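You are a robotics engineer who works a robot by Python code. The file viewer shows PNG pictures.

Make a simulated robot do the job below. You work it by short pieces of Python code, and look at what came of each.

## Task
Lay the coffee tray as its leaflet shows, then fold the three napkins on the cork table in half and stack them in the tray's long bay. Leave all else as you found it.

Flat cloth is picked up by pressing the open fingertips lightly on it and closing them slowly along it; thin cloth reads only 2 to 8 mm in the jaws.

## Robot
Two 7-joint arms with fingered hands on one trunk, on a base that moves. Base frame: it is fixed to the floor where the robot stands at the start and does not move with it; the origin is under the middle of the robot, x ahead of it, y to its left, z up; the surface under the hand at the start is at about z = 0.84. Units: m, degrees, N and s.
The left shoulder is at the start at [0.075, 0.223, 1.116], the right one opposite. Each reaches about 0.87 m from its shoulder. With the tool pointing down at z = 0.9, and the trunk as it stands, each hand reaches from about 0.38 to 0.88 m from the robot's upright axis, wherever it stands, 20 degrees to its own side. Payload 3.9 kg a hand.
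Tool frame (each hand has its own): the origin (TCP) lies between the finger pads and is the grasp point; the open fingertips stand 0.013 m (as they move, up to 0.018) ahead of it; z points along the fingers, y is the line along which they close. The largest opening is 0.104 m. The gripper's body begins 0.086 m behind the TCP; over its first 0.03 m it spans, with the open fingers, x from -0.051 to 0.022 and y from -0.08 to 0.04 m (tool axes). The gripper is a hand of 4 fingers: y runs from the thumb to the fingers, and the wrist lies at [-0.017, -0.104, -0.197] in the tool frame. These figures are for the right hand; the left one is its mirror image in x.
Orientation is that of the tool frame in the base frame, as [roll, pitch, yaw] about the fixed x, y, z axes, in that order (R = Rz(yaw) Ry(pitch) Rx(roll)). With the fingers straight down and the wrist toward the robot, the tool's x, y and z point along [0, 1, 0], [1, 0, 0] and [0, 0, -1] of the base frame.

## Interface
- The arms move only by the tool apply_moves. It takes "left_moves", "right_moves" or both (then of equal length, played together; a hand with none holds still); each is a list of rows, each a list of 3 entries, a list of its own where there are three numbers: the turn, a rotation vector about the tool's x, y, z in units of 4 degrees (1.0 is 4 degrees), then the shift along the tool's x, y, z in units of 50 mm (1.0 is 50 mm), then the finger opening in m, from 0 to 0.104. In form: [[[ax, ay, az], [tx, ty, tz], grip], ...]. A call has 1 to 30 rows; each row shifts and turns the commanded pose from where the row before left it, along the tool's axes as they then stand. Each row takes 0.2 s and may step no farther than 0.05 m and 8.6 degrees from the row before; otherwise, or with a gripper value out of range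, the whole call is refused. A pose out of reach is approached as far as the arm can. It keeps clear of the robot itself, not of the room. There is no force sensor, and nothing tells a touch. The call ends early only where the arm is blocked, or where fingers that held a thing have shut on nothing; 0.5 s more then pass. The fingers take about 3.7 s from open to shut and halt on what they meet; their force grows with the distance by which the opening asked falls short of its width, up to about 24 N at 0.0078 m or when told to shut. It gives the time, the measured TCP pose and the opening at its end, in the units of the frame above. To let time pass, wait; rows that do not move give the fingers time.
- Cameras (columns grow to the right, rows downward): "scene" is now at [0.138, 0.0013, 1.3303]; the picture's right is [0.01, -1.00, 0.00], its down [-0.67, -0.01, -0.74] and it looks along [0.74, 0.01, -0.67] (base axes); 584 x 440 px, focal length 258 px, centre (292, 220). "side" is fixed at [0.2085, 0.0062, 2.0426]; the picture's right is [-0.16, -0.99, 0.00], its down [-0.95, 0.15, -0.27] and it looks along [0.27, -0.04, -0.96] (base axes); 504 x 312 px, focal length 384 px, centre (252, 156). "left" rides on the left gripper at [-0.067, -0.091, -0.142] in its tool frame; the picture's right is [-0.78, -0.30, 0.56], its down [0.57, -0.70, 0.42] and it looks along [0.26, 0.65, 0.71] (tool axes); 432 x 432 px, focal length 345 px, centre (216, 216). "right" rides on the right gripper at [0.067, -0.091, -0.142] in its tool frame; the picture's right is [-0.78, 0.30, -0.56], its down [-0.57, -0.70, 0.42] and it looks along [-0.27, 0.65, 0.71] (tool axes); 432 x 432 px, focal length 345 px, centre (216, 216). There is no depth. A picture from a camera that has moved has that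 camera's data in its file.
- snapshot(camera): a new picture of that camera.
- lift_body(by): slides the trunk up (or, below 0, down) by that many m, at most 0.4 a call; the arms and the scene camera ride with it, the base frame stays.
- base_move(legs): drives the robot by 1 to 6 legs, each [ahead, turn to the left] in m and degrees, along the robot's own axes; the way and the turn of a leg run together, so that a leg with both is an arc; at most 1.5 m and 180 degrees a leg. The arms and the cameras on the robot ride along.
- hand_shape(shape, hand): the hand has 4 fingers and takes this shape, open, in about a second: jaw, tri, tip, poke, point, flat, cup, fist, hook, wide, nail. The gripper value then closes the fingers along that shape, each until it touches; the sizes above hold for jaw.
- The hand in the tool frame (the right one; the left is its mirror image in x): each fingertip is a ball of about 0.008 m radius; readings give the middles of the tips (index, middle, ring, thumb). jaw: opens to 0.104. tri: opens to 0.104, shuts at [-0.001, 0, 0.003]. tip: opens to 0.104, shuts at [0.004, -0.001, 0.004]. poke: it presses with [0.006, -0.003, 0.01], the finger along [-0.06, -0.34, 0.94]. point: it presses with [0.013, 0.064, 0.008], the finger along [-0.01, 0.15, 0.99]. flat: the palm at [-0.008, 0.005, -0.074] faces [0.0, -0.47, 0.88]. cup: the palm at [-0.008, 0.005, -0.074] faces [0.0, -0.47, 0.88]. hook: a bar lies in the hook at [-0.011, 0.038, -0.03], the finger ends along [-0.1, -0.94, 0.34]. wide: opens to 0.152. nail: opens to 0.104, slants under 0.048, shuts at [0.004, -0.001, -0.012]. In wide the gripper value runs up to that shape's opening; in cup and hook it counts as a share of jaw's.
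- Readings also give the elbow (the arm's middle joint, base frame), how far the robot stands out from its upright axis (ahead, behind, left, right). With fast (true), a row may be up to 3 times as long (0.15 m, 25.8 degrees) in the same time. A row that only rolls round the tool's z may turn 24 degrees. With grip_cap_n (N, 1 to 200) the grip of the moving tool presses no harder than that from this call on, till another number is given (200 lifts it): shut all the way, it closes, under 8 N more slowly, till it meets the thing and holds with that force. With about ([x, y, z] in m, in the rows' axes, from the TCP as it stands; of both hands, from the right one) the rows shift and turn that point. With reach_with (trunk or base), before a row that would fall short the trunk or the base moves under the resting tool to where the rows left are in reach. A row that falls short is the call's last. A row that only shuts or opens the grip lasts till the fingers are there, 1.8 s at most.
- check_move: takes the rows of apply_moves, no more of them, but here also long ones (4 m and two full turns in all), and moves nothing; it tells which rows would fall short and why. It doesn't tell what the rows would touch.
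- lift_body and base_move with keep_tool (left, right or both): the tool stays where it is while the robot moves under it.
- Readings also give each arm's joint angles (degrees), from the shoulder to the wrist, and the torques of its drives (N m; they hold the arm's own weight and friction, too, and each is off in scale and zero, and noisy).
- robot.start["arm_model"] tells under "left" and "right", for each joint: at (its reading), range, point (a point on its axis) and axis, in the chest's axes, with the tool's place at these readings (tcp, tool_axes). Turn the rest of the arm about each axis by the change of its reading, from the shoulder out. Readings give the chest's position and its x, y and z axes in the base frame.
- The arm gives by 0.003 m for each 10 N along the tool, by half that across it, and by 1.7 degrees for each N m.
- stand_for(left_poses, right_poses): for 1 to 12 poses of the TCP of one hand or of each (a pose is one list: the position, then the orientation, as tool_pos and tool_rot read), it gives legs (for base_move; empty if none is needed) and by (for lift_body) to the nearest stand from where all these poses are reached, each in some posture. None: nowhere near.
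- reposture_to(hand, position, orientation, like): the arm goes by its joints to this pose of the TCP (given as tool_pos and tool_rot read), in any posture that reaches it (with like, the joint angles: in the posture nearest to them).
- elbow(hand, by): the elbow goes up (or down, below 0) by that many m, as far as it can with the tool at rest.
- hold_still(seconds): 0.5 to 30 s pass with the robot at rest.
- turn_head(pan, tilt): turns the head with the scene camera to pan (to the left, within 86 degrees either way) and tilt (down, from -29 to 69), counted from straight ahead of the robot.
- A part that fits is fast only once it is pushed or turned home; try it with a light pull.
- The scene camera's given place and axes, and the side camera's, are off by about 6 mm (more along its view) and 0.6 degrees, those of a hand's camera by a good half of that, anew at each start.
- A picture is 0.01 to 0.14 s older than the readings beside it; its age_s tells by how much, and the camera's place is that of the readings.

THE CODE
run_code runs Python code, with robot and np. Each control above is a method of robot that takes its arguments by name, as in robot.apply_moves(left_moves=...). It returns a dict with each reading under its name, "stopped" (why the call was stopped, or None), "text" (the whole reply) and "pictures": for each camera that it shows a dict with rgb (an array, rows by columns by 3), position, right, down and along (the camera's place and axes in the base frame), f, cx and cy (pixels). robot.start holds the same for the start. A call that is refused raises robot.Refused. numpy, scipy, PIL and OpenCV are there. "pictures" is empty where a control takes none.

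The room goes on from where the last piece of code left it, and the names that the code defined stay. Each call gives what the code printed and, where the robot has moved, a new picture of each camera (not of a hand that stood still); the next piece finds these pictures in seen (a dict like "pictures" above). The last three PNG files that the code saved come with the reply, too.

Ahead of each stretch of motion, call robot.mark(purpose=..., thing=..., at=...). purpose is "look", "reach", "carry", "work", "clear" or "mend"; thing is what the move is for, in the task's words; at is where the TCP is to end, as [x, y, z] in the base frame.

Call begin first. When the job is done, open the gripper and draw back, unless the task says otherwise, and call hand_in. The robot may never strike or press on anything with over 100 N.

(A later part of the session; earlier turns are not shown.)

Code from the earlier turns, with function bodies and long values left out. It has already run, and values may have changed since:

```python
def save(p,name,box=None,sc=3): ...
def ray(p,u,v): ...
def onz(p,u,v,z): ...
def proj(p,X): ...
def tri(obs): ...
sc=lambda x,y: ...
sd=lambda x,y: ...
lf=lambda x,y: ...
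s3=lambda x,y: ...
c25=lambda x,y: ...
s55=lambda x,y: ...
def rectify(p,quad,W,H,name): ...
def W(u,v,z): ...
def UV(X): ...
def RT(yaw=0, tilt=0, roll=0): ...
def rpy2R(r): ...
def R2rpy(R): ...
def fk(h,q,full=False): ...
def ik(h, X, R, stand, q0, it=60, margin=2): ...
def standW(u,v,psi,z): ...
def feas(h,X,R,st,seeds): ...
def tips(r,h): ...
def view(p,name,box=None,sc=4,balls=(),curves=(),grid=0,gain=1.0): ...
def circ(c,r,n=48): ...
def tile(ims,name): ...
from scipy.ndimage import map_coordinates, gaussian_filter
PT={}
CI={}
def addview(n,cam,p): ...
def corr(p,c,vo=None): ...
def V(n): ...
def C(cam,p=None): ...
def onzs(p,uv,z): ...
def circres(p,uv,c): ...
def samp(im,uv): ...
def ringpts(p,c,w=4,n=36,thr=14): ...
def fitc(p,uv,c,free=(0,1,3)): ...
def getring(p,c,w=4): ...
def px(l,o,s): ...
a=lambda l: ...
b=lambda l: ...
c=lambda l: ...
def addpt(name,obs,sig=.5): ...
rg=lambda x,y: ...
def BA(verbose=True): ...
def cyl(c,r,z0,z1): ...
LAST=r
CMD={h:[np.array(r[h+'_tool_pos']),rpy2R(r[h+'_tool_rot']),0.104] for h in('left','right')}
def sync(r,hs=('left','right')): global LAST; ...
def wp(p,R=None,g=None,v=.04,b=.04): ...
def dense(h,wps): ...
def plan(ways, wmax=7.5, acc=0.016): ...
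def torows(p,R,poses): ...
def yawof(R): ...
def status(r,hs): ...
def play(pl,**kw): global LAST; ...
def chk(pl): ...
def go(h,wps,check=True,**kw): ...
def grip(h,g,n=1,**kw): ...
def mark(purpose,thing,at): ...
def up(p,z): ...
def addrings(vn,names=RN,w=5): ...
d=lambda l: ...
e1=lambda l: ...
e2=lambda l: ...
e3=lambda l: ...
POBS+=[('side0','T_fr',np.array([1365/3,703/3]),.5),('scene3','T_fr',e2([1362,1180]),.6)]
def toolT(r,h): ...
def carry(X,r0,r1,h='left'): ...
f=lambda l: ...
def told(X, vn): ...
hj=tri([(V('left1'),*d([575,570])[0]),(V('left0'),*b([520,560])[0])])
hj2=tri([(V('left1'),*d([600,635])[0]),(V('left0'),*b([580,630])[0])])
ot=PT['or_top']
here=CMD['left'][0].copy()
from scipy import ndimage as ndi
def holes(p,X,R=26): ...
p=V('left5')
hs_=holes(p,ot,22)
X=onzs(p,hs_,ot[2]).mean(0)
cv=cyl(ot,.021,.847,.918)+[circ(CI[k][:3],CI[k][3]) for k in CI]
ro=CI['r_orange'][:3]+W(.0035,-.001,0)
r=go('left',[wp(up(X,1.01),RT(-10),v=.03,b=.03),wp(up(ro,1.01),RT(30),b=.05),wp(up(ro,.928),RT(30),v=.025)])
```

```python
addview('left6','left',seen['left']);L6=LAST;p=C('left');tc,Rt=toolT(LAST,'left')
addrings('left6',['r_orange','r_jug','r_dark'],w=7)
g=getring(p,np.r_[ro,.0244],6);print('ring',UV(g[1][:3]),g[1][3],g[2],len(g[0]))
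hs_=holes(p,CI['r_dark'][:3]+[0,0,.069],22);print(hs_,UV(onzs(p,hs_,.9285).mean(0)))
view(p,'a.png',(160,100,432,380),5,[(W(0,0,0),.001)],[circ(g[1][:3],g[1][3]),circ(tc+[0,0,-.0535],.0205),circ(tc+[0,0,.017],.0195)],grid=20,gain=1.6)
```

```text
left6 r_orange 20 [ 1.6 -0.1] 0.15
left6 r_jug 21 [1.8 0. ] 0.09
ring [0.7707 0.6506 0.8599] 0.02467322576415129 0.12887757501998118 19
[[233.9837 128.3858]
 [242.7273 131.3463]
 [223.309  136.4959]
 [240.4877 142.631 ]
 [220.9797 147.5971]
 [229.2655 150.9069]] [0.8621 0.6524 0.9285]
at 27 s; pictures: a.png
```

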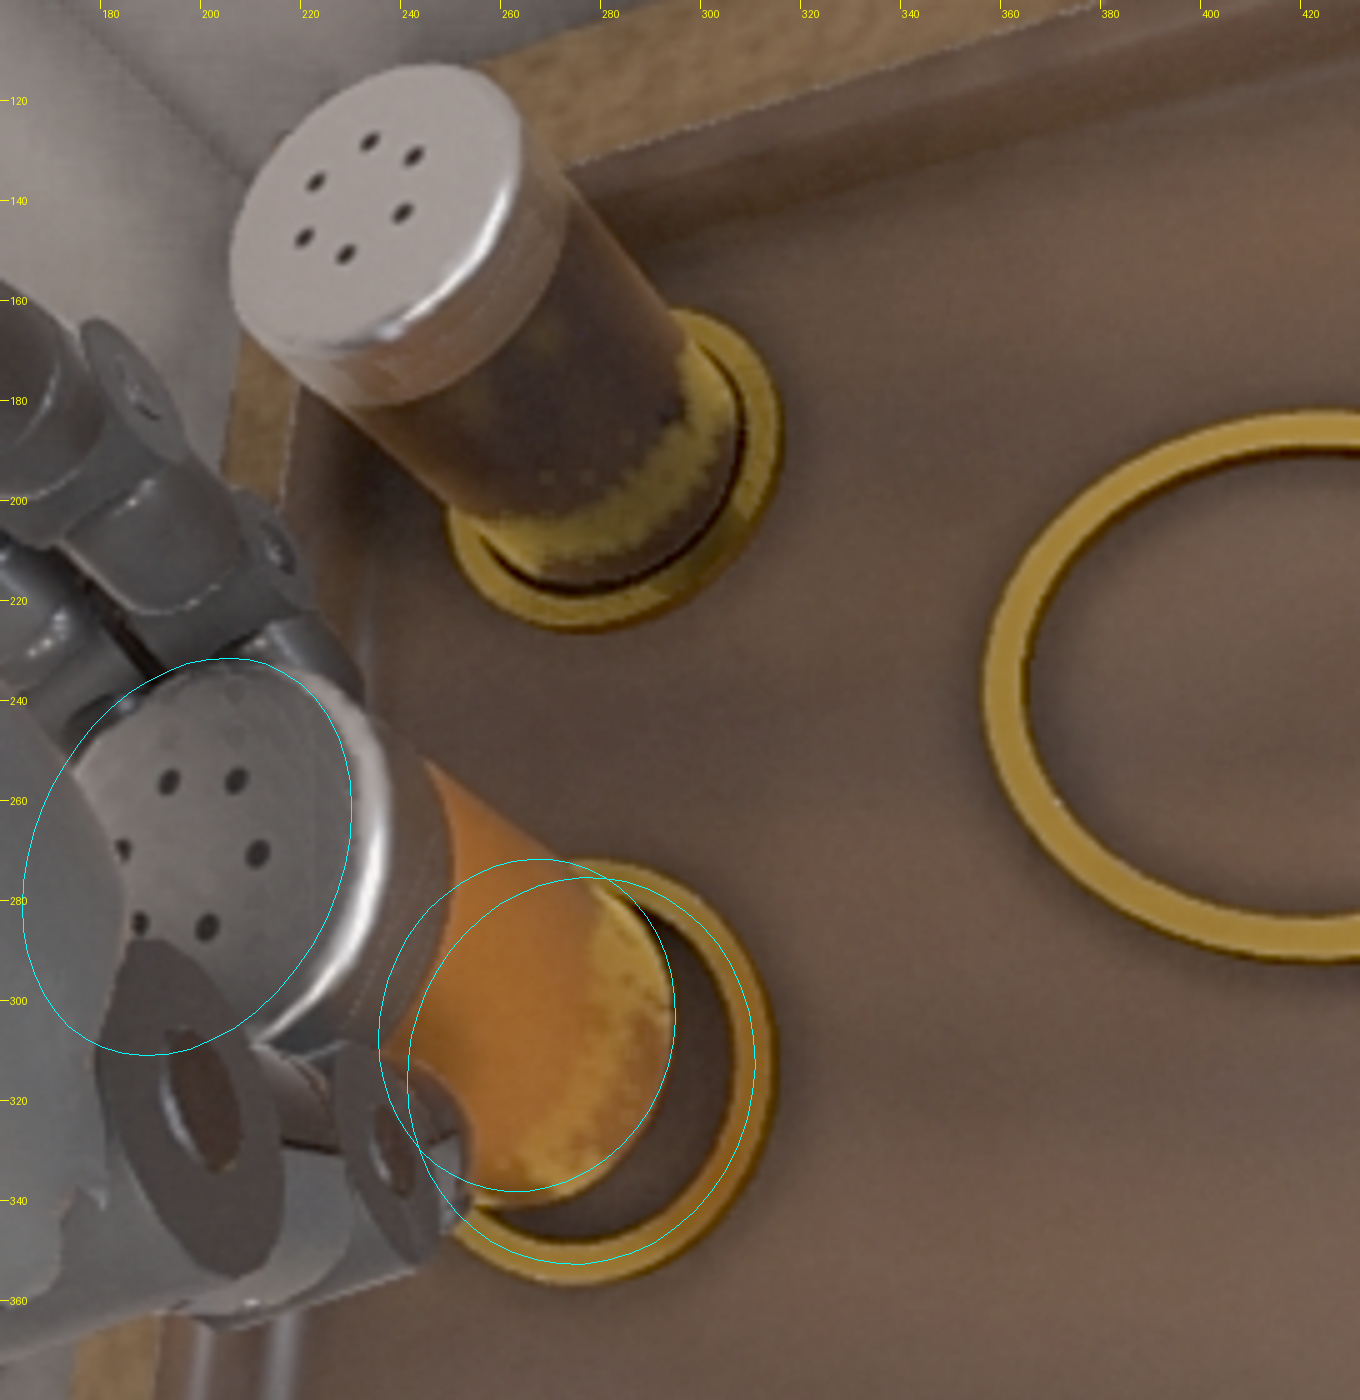

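```python
r=go('left',[wp(W(.7725,.650,.9105),RT(30),v=.008)]);print(r['left_fingertips'])
s=robot.snapshot(camera='left');view(C('left',s['pictures']['left']),'a.png',(160,210,340,390),4,gain=1.6)
```

```text
left uv [0.7717 0.65   0.9138] err mm [-0.8 -0.   3.3] yaw 30.1 rot err 0.4 w 0.0328 elbow [0.3725 0.4323 1.0881] q [11.3, 49.2, 16.3, 66.3, 32.9, -59.5, 14.5]
stopped None t 28.2 chest [0.1667 0.011  1.2607]
[[-0.009, 0.0241, 0.0039], [0.0106, 0.0235, 0.0035], [0.03, -0.0051, -0.0632], [0.001, -0.0284, 0.0032]]
at 28 s; pictures: scene, left, side, a.png
```

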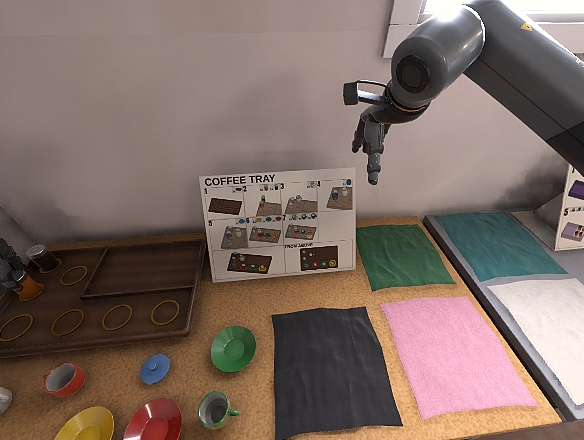

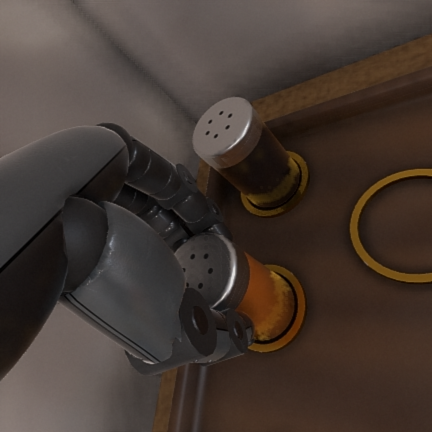

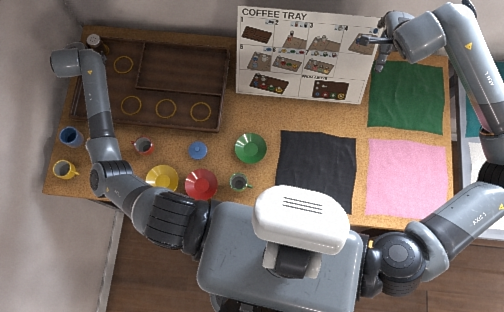

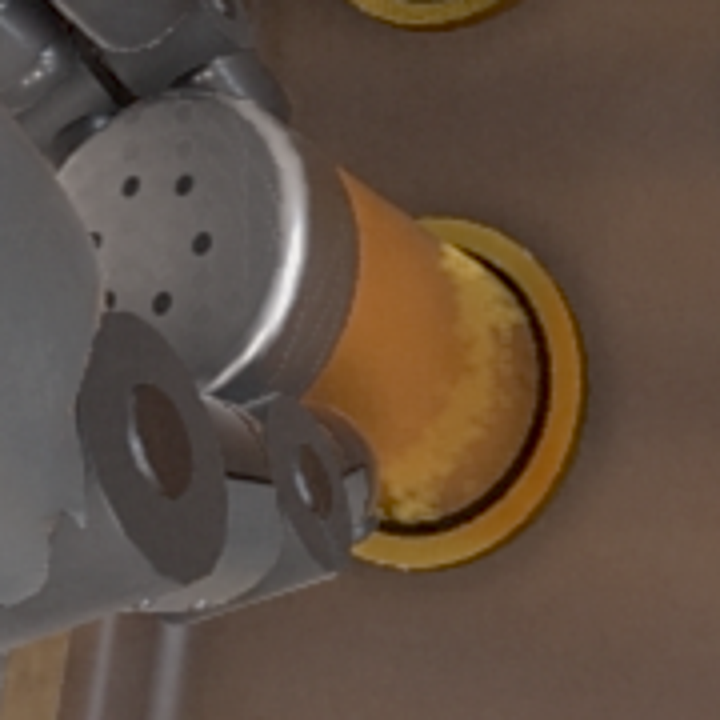

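```python
BA(False)
jg=CI['jug'][:3];print(UV(jg));here=CMD['left'][0].copy()
mark('clear','orange shaker',up(here,.97))
r=grip('left',.054)
mark('reach','jug',up(jg,.906))
r=go('left',[wp(up(here,.985),RT(30),v=.03,b=.03),wp(up(jg,.995),RT(0),.068),wp(up(jg,.95),RT(0),.068,v=.025)])
addview('left7','left',seen['left']);L7=LAST
addrings('left7',w=6)
cv=[circ(CI[k][:3],CI[k][3]) for k in CI]+[circ(up(jg,.847),.0265)]
view(V('left7'),'a.png',(100,150,380,400),5,[(t_,.008) for t_ in tips(LAST,'left')],cv,gain=1.3,grid=20)
```

```text
[0.5056 0.5765 0.9204]
left uv [0.7722 0.6497 0.9117] err mm [-0.3 -0.3  1.2] yaw 30.0 rot err 0.2 w 0.0546 elbow [0.3726 0.4313 1.0881] q [11.3, 49.1, 16.2, 66.2, 32.9, -59.5, 14.5]
stopped None t 29.6 chest [0.1672 0.0114 1.2606]
left uv [0.5053 0.5763 0.9515] err mm [-0.3 -0.2  1.5] yaw 0.0 rot err 0.1 w 0.0691 elbow [0.1284 0.3882 1.06  ] q [-35.1, 28.6, 50.8, 120.3, 62.9, -76.5, -22.1]
stopped None t 32.6 chest [0.167  0.0113 1.2606]
left7 r_dark 13 [2.1 0.6] 0.29
left7 r_orange 16 [1.1 0.2] 0.26
left7 r_jug 21 [ 1.3 -0.1] 0.1
at 33 s; pictures: scene, left, side, a.png
```

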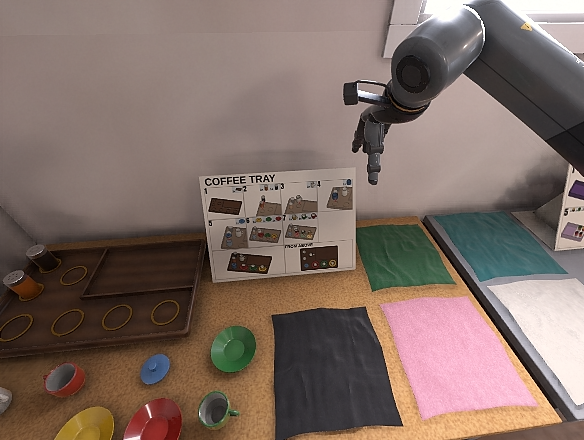

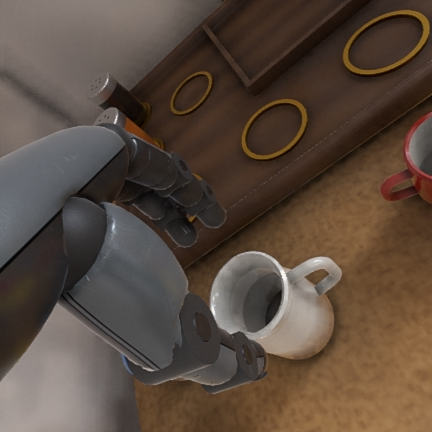

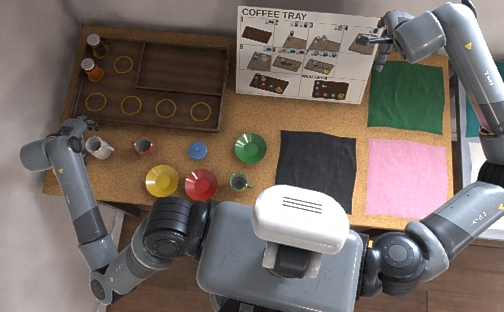

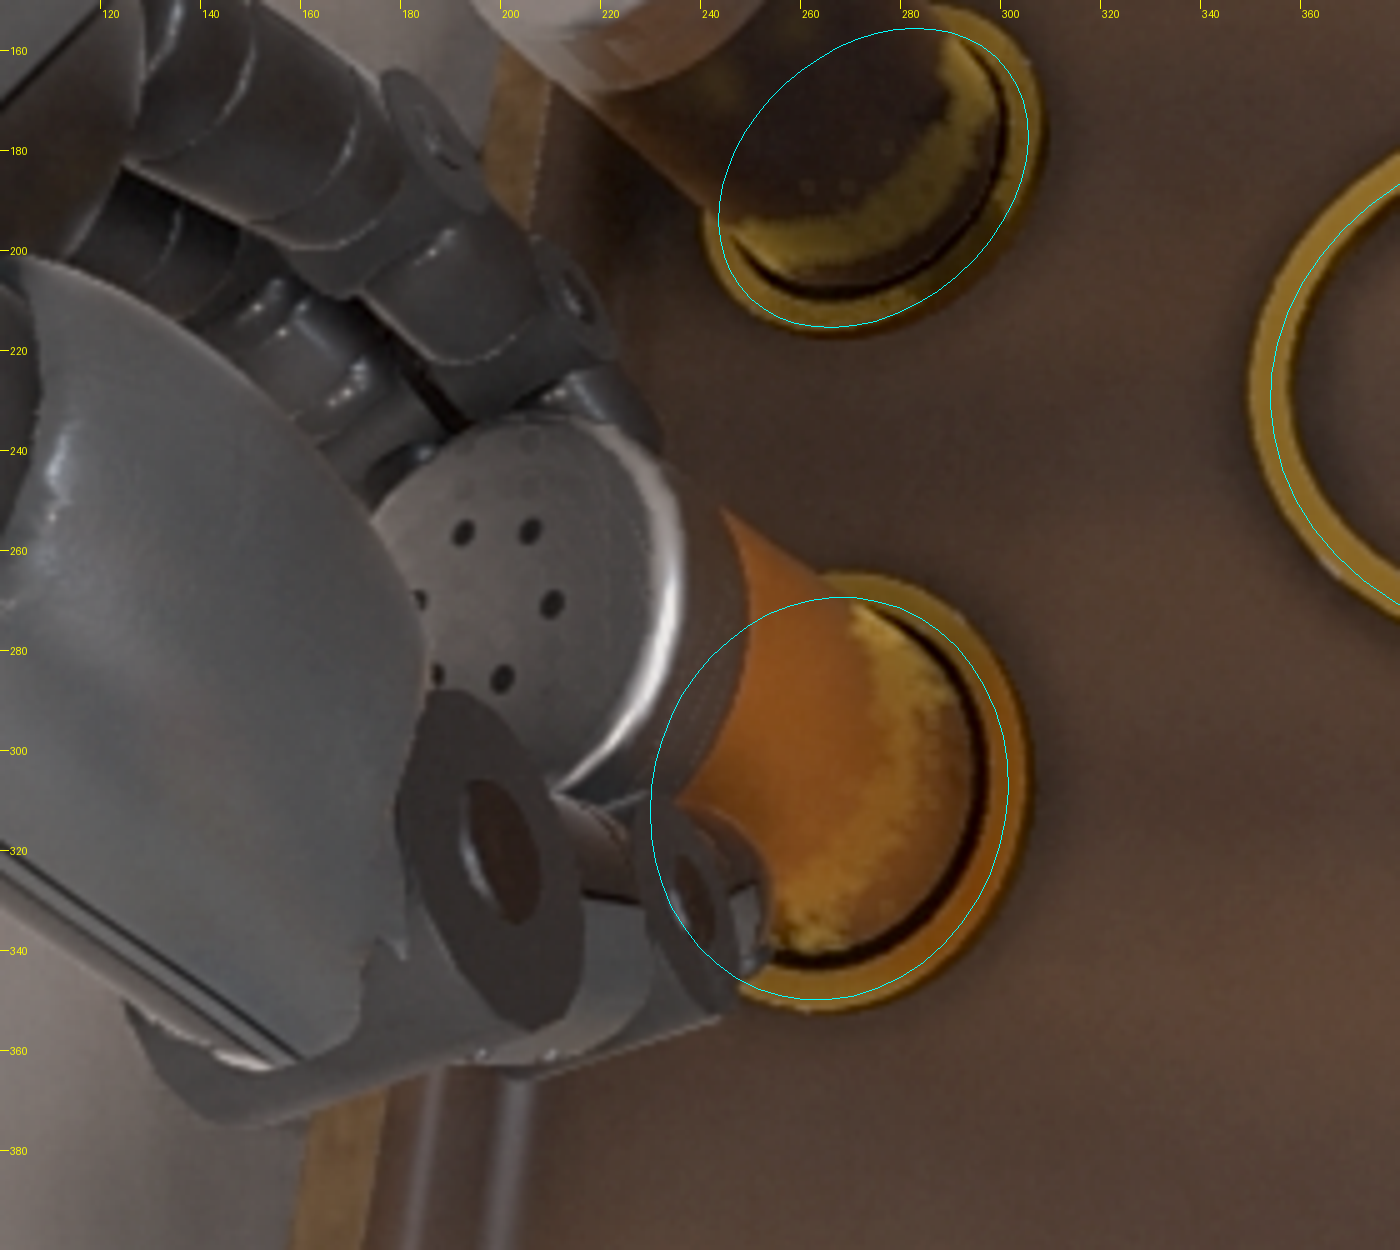

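```python
addview('left8','left',seen['left']);L8=LAST
addrings('left8',['r_jug','r_red','r_green'],w=6)
cv=[circ(CI[k][:3],CI[k][3]) for k in CI]+[circ(up(jg,.847),.0265)]
view(V('left8'),'a.png',(160,150,432,400),5,[(t_,.008) for t_ in tips(LAST,'left')],cv,gain=1.3,grid=20)
def snap(cam): return C(cam,robot.snapshot(camera=cam)['pictures'][cam])
```

```text
left8 r_jug 36 [-1. -0.] 0.09
left8 r_red 36 [-0.6  0.3] 0.08
left8 r_green 33 [-0.5  0.7] 0.09
at 33 s; pictures: a.png
```

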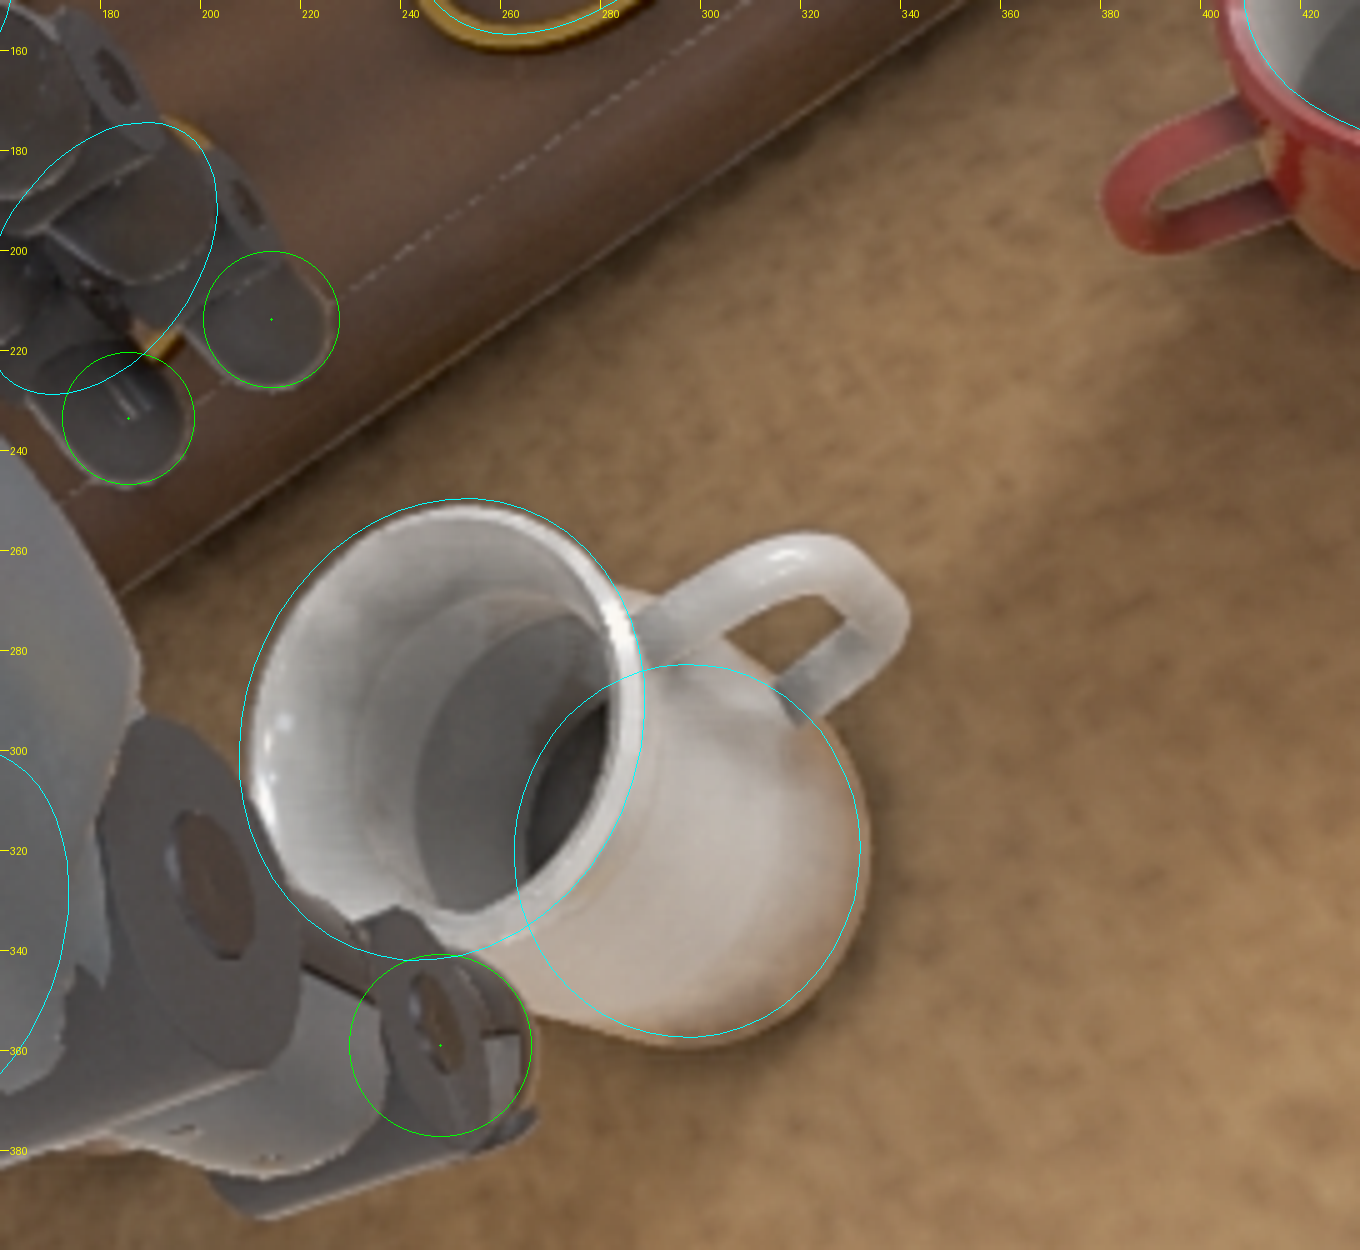

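```python
X=jg+W(-.0008,-.0006,0)
r=go('left',[wp(up(X,.906),RT(0),.068,v=.02)])
r=grip('left',0.0,1,grip_cap_n=12);G0=r;print(r['left_fingertips'])
p0=snap('left')
rj=CI['r_jug'][:3]+W(.002,0,0)
mark('carry','jug',up(rj,.918))
r=go('left',[wp(up(X,.975),RT(0),v=.025,b=.03),wp(up(rj,.98),RT(2),b=.04),wp(up(rj,.935),RT(2),v=.02)])
print(r['left_fingertips'])
p=snap('left');tc,Rt=toolT(LAST,'left')
g=getring(p,np.r_[rj,.0306],7);print('ring',UV(g[1][:3]),g[1][3],g[2],len(g[0])) if g else print('none')
t0=toolT(G0,'left')[0]
tile([view(p0,None,(180,210,360,390),4,curves=[circ(up(t0,.847),.0268),circ(up(t0,.9204),.026)],gain=1.3),view(p,None,(180,210,360,390),4,curves=[circ(tc+[0,0,.847-t0[2]],.0268),circ(tc+[0,0,.9204-t0[2]],.026),circ(rj,.0306)],gain=1.5)],'a.png')
```

```text
left uv [0.5051 0.5758 0.9068] err mm [ 0.3 -0.1  0.8] yaw 0.1 rot err 0.2 w 0.0691 elbow [0.1288 0.3758 1.0499] q [-34.6, 25.9, 46.7, 116.7, 60.1, -71.8, -25.6]
stopped None t 33.6 chest [0.167  0.0113 1.2606]
left uv [0.505  0.5757 0.9068] err mm [ 0.3 -0.2  0.8] yaw 0.1 rot err 0.2 w 0.0386 elbow [0.1288 0.3758 1.0499] q [-34.7, 25.8, 46.7, 116.7, 60.1, -71.8, -25.6]
stopped None t 36.1 chest [0.1671 0.0113 1.2606]
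[[-0.0087, 0.0261, 0.0037], [0.011, 0.0245, 0.0043], [0.0302, -0.0066, -0.0591], [-0.0001, -0.0311, 0.0033]]
left uv [0.8155 0.5651 0.9354] err mm [-0.7  0.6  0.4] yaw 2.0 rot err 0.1 w 0.0382 elbow [0.3934 0.4304 1.1   ] q [16.2, 50.6, 12.0, 69.4, 49.9, -63.8, -10.3]
stopped None t 39.6 chest [0.1672 0.0116 1.2606]
[[-0.0087, 0.0261, 0.0037], [0.011, 0.0245, 0.0043], [0.0302, -0.0048, -0.064], [-0.0005, -0.031, 0.0028]]
ring [0.816  0.5644 0.8595] 0.031190549273085972 0.4226971046174063 18
at 40 s; pictures: scene, left, side, a.png
```

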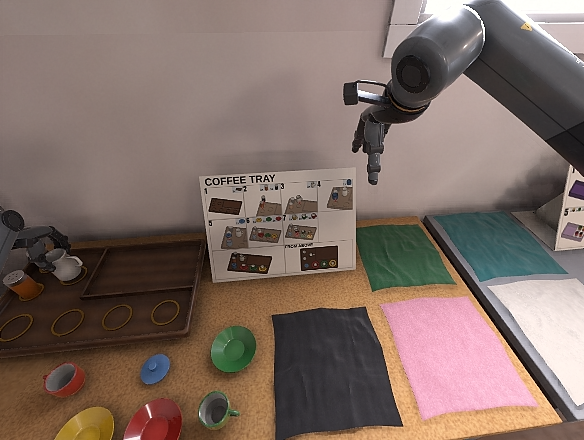

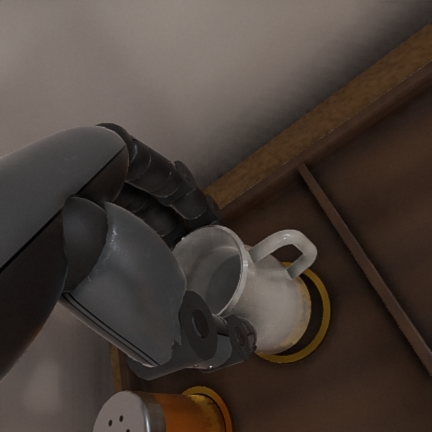

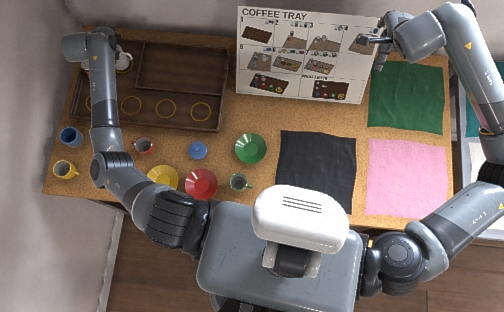

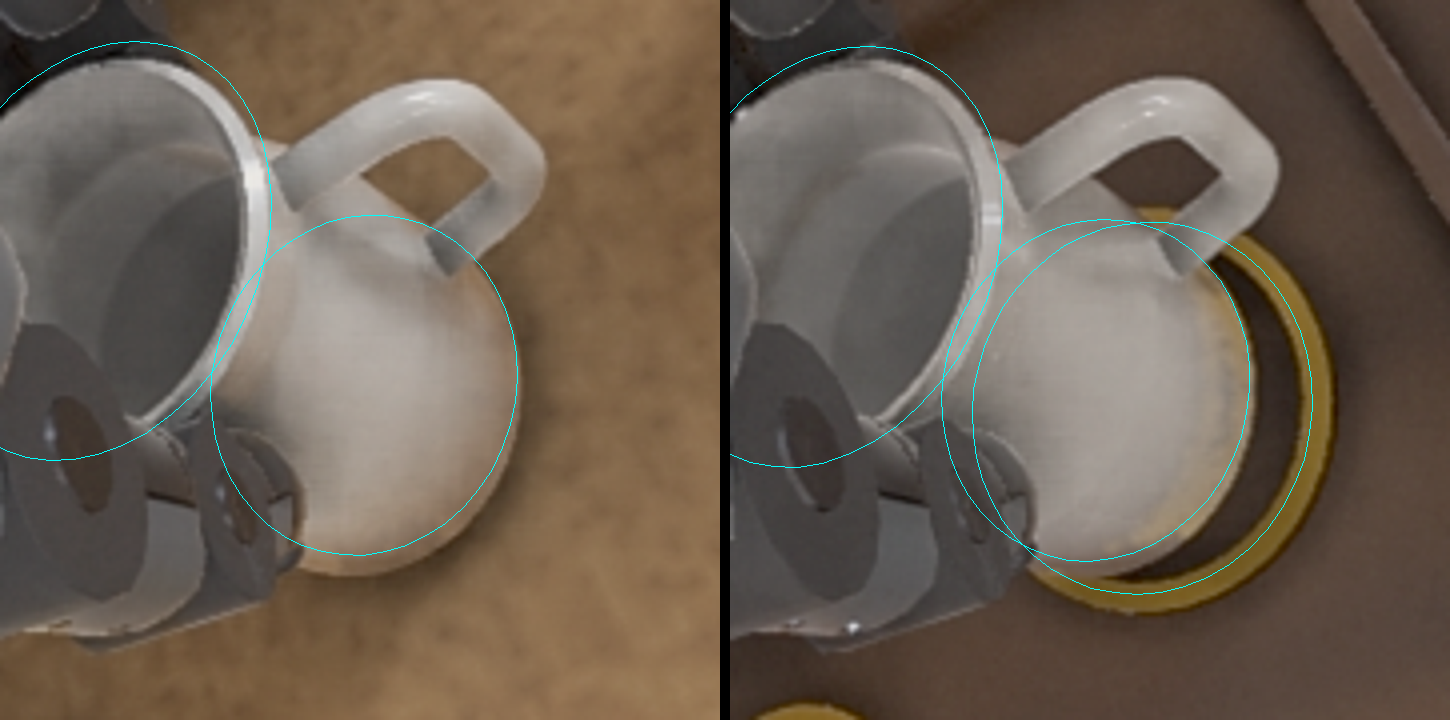

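```python
r=go('left',[wp(W(.8182,.564,.925),RT(2),v=.008,b=.003),wp(W(.8182,.564,.917),RT(2),v=.006)]);print(r['left_fingertips'])
view(snap('left'),'a.png',(180,210,360,390),5,gain=1.6)
```

```text
left uv [0.8181 0.5637 0.9204] err mm [-0.1 -0.3  3.4] yaw 2.0 rot err 0.1 w 0.0378 elbow [0.3958 0.4262 1.0971] q [16.7, 49.6, 11.1, 67.3, 49.6, -61.8, -11.2]
stopped None t 40.7 chest [0.1668 0.0105 1.2611]
[[-0.0087, 0.0261, 0.0037], [0.011, 0.0245, 0.0043], [0.0302, -0.0048, -0.064], [0.0025, -0.0311, 0.0025]]
at 41 s; pictures: scene, left, side, a.png
```

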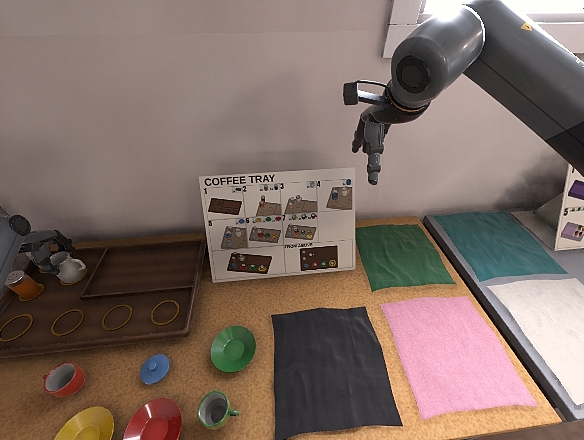

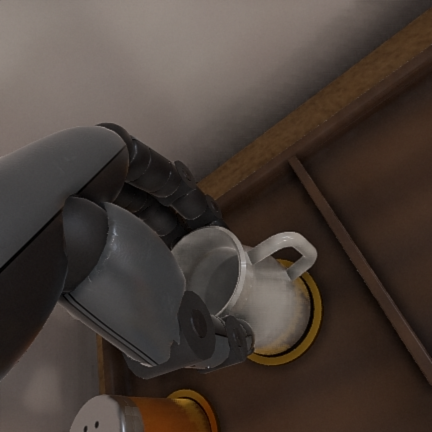

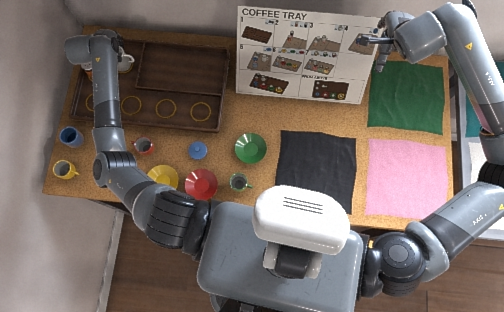

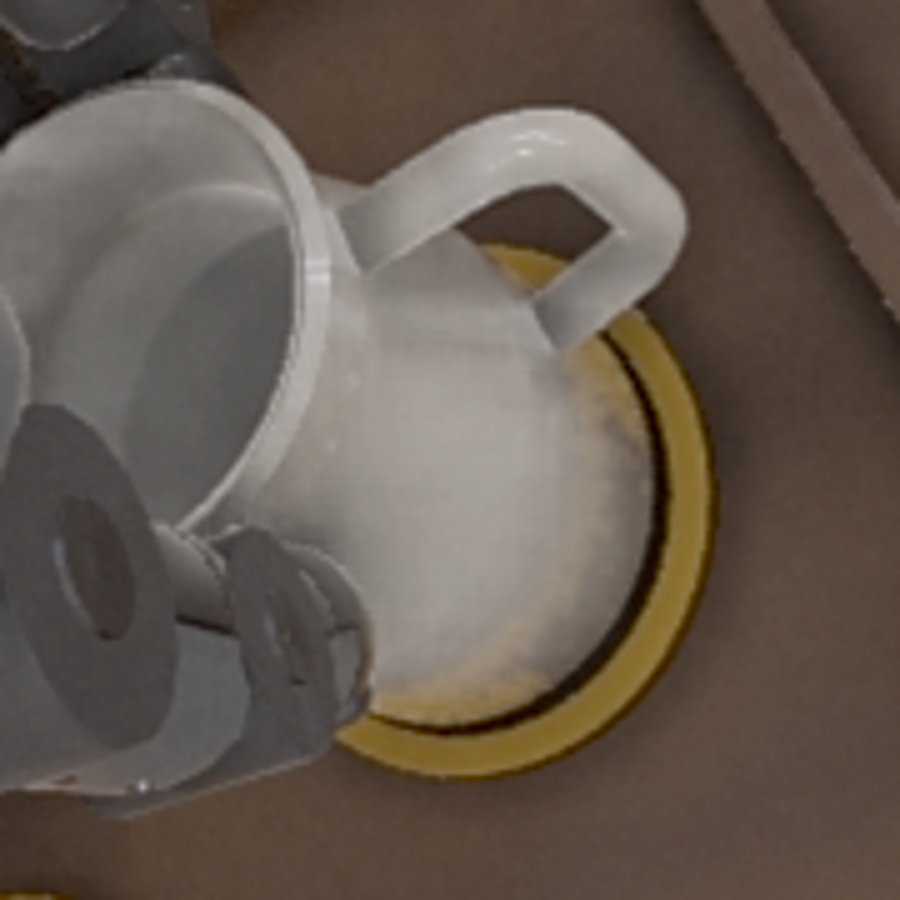

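```python
BA(False)
sg=CI['sug'][:3];print(UV(sg));here=CMD['left'][0].copy()
mark('clear','jug',up(here,.97))
r=grip('left',.066)
mark('reach','sugar bowl',up(sg,.881))
r=go('left',[wp(up(here,.98),RT(2),v=.03,b=.03),wp(up(sg,.98),RT(35),.074),wp(up(sg,.925),RT(35),.074,v=.025)])
s=robot.snapshot(camera='left');addview('left9','left',s['pictures']['left']);L9=LAST
cv=[circ(CI[k][:3],CI[k][3]) for k in CI if k!='jug']+[circ(up(sg,.847),.028)]
view(V('left9'),'a.png',(130,50,432,400),4,[(t_,.008) for t_ in tips(LAST,'left')],cv,gain=1.5,grid=20)
```

```text
[0.5359 0.6765 0.8922]
left uv [0.8178 0.5638 0.9178] err mm [-0.4 -0.2  0.8] yaw 2.0 rot err 0.1 w 0.0666 elbow [0.3957 0.4259 1.096 ] q [16.7, 49.5, 11.0, 67.1, 49.6, -61.7, -11.3]
stopped None t 42.2 chest [0.1673 0.0113 1.2607]
left uv [0.5355 0.6764 0.9258] err mm [-0.4 -0.1  0.8] yaw 34.7 rot err 0.4 w 0.0743 elbow [0.1783 0.4076 1.051 ] q [-26.1, 33.5, 45.5, 103.9, 38.9, -68.0, 8.2]
stopped None t 46.0 chest [0.1672 0.0113 1.2607]
at 46 s; pictures: scene, left, side, a.png
```

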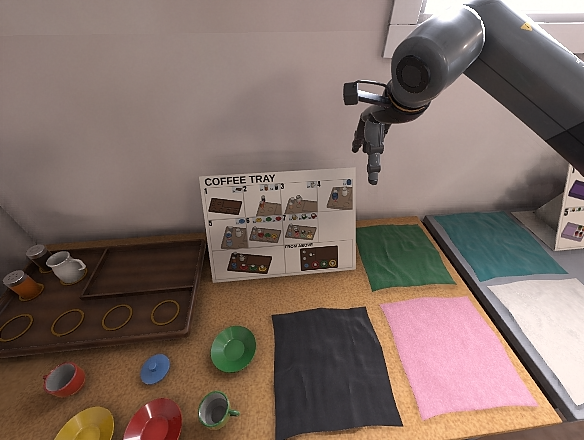

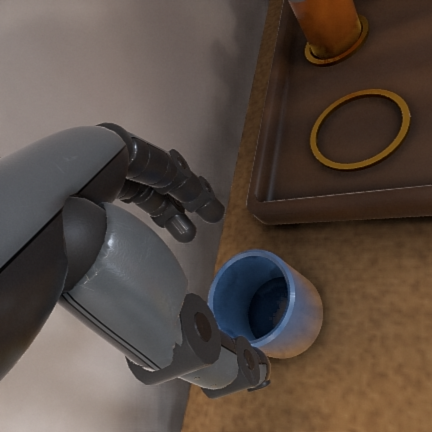

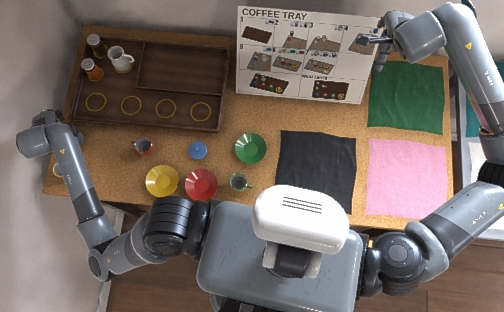

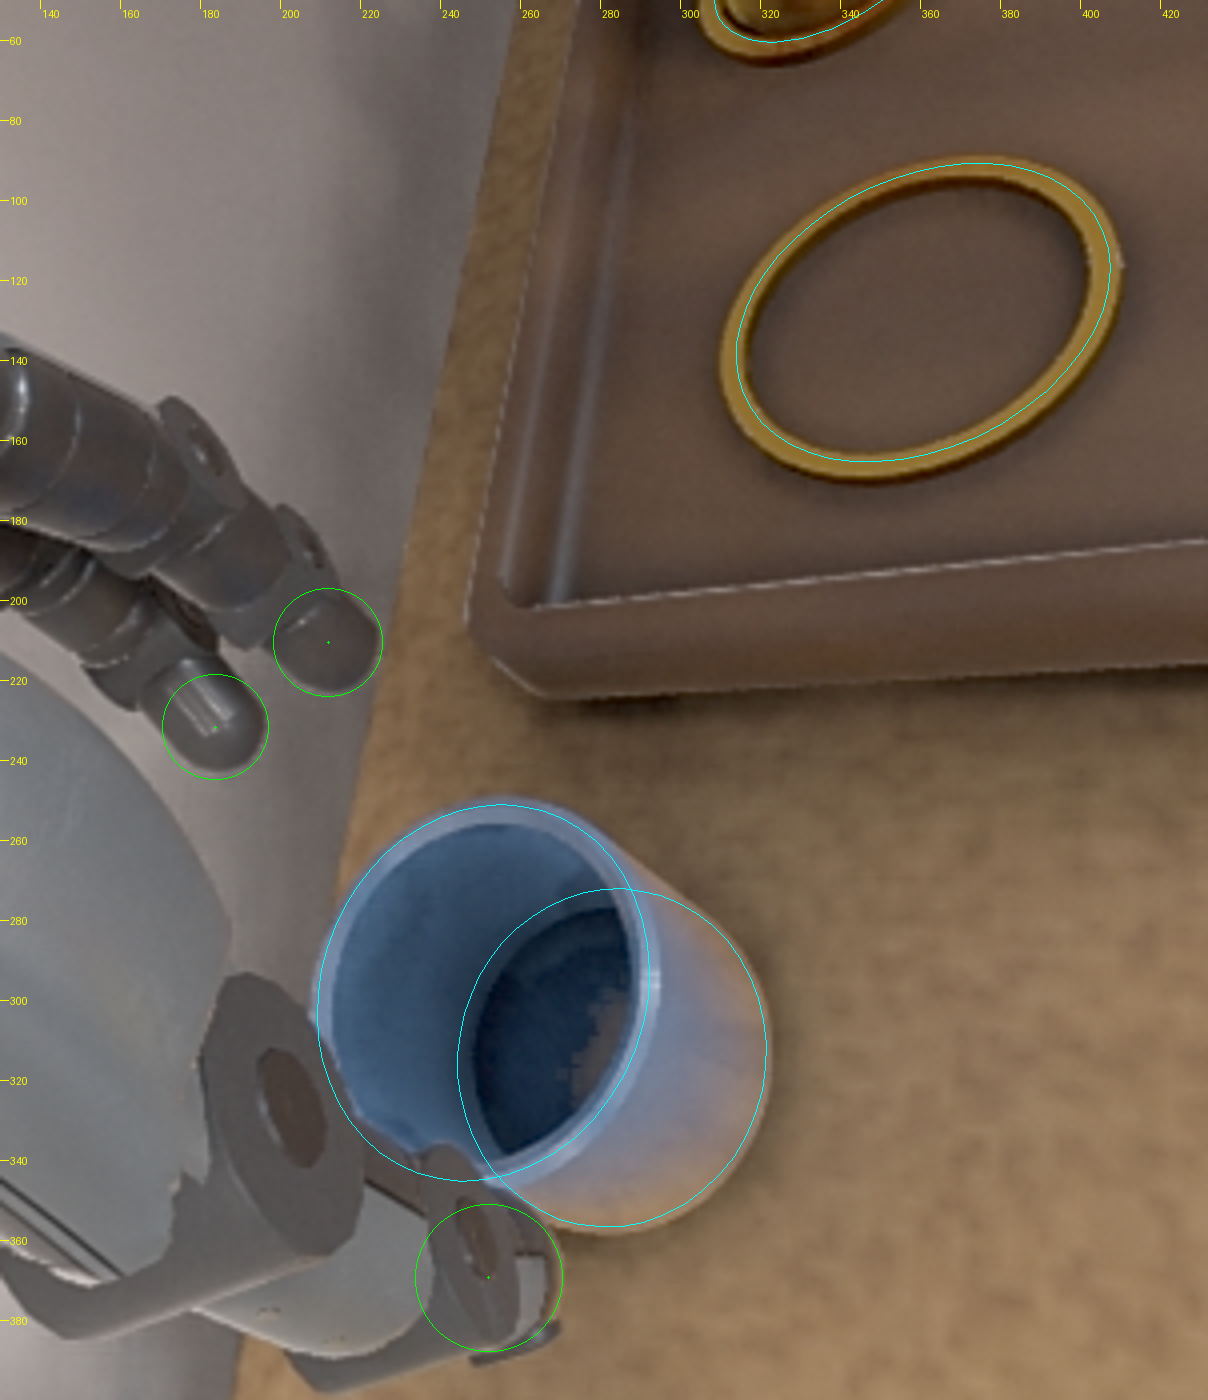

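```python
addrings('left9',['r_sugar'],w=6)
X=sg+RT(35)[:,1]*.001
r=go('left',[wp(up(X,.881),RT(35),.074,v=.02)])
r=grip('left',0.0,1,grip_cap_n=12);G0=r;print(r['left_fingertips'])
p0=snap('left')
rs=CI['r_sugar'][:3]+W(.002,0,0)
mark('carry','sugar bowl',up(rs,.894))
r=go('left',[wp(up(X,.945),RT(35),v=.025,b=.025),wp(up(rs,.945),RT(35),b=.025),wp(up(rs,.909),RT(35),v=.015)])
print(r['left_fingertips'])
p=snap('left');tc,Rt=toolT(LAST,'left')
g=getring(p,np.r_[rs,.0316],7);print('ring',UV(g[1][:3]),g[1][3],g[2],len(g[0])) if g else print('none')
t0=toolT(G0,'left')[0]
tile([view(p0,None,(170,200,350,380),4,curves=[circ(up(t0,.847),.0285),circ(up(t0,.8922),.0285)],gain=1.5),view(p,None,(170,200,350,380),4,curves=[circ(tc+[0,0,.847-t0[2]],.0285),circ(tc+[0,0,.8922-t0[2]],.0285),circ(rs,.0316)],gain=1.6)],'a.png')
```

```text
left9 r_sugar 36 [-0.6  0.7] 0.11
left uv [0.5367 0.6771 0.8814] err mm [ 0.  -0.   0.4] yaw 34.7 rot err 0.4 w 0.0743 elbow [0.1819 0.3972 1.0421] q [-24.9, 31.2, 42.4, 99.2, 36.7, -62.4, 6.5]
stopped None t 47.1 chest [0.1672 0.0113 1.2607]
left uv [0.5368 0.6773 0.8812] err mm [0.1 0.2 0.2] yaw 34.7 rot err 0.4 w 0.0489 elbow [0.1819 0.3972 1.0421] q [-24.9, 31.2, 42.4, 99.2, 36.7, -62.3, 6.5]
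stopped None t 49.0 chest [0.1672 0.0114 1.2607]
[[-0.0106, 0.0315, 0.0037], [0.0115, 0.0306, 0.0036], [0.0302, -0.0073, -0.0591], [-0.0001, -0.036, 0.0031]]
left uv [0.6707 0.6297 0.9091] err mm [0.1 0.2 0.1] yaw 35.2 rot err 0.3 w 0.0487 elbow [0.2731 0.4162 1.0431] q [-8.6, 38.7, 28.7, 92.8, 26.2, -67.0, 20.8]
stopped None t 51.7 chest [0.1674 0.0114 1.2607]
[[-0.0106, 0.0315, 0.0037], [0.0115, 0.0306, 0.0036], [0.0302, -0.0051, -0.0646], [-0.0001, -0.036, 0.0031]]
ring [0.6691 0.63   0.8594] 0.03209027698932087 0.5925185881382363 16
at 52 s; pictures: scene, left, side, a.png
```

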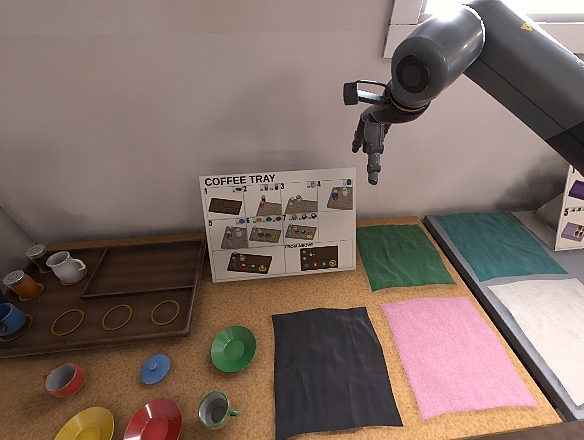

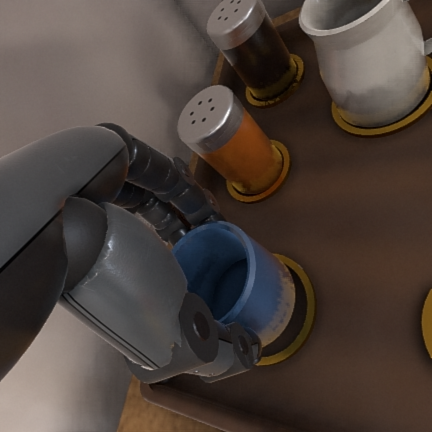

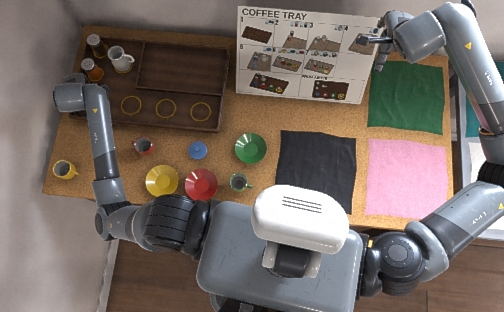

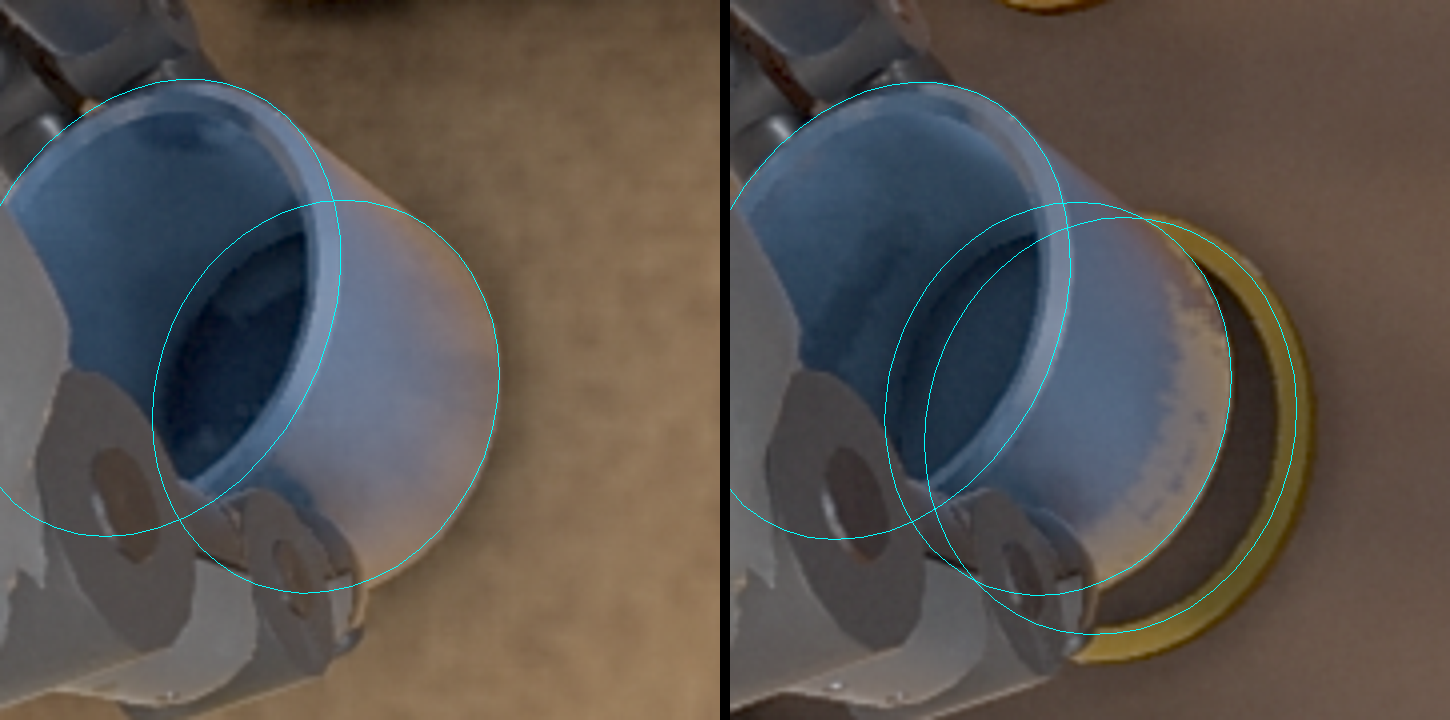

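```python
r=go('left',[wp(W(.6693,.630,.8925),RT(35),v=.007)]);print(r['left_fingertips']);PS=r
view(snap('left'),'a.png',(170,200,350,380),5,gain=1.6)
lk=PT['lid_knob'];print(UV(lk))
ims=[]
for vn,R_,s_ in[('scene0',18,12),('scene3',20,11),('side0',14,15),('left5',36,6)]:
    u,v=proj(V(vn),lk-[0,0,.01]);ims.append(view(V(vn),None,(u-R_,v-R_,u+R_,v+R_),s_,curves=[circ(lk,.0065),circ(up(lk,.857),.0285)],gain=1.3))
tile(ims,'b.png')
```

```text
left uv [0.669  0.6306 0.8936] err mm [-0.3  0.6  1.1] yaw 35.2 rot err 0.4 w 0.0487 elbow [0.2719 0.4129 1.0401] q [-8.9, 37.8, 28.1, 91.3, 25.6, -64.8, 20.4]
stopped None t 52.6 chest [0.1673 0.0114 1.2608]
[[-0.0106, 0.0315, 0.0037], [0.0115, 0.0306, 0.0036], [0.0302, -0.0051, -0.0646], [-0.0001, -0.036, 0.0031]]
[0.5356 0.2686 0.8726]
at 53 s; pictures: scene, left, side, a.png, b.png
```

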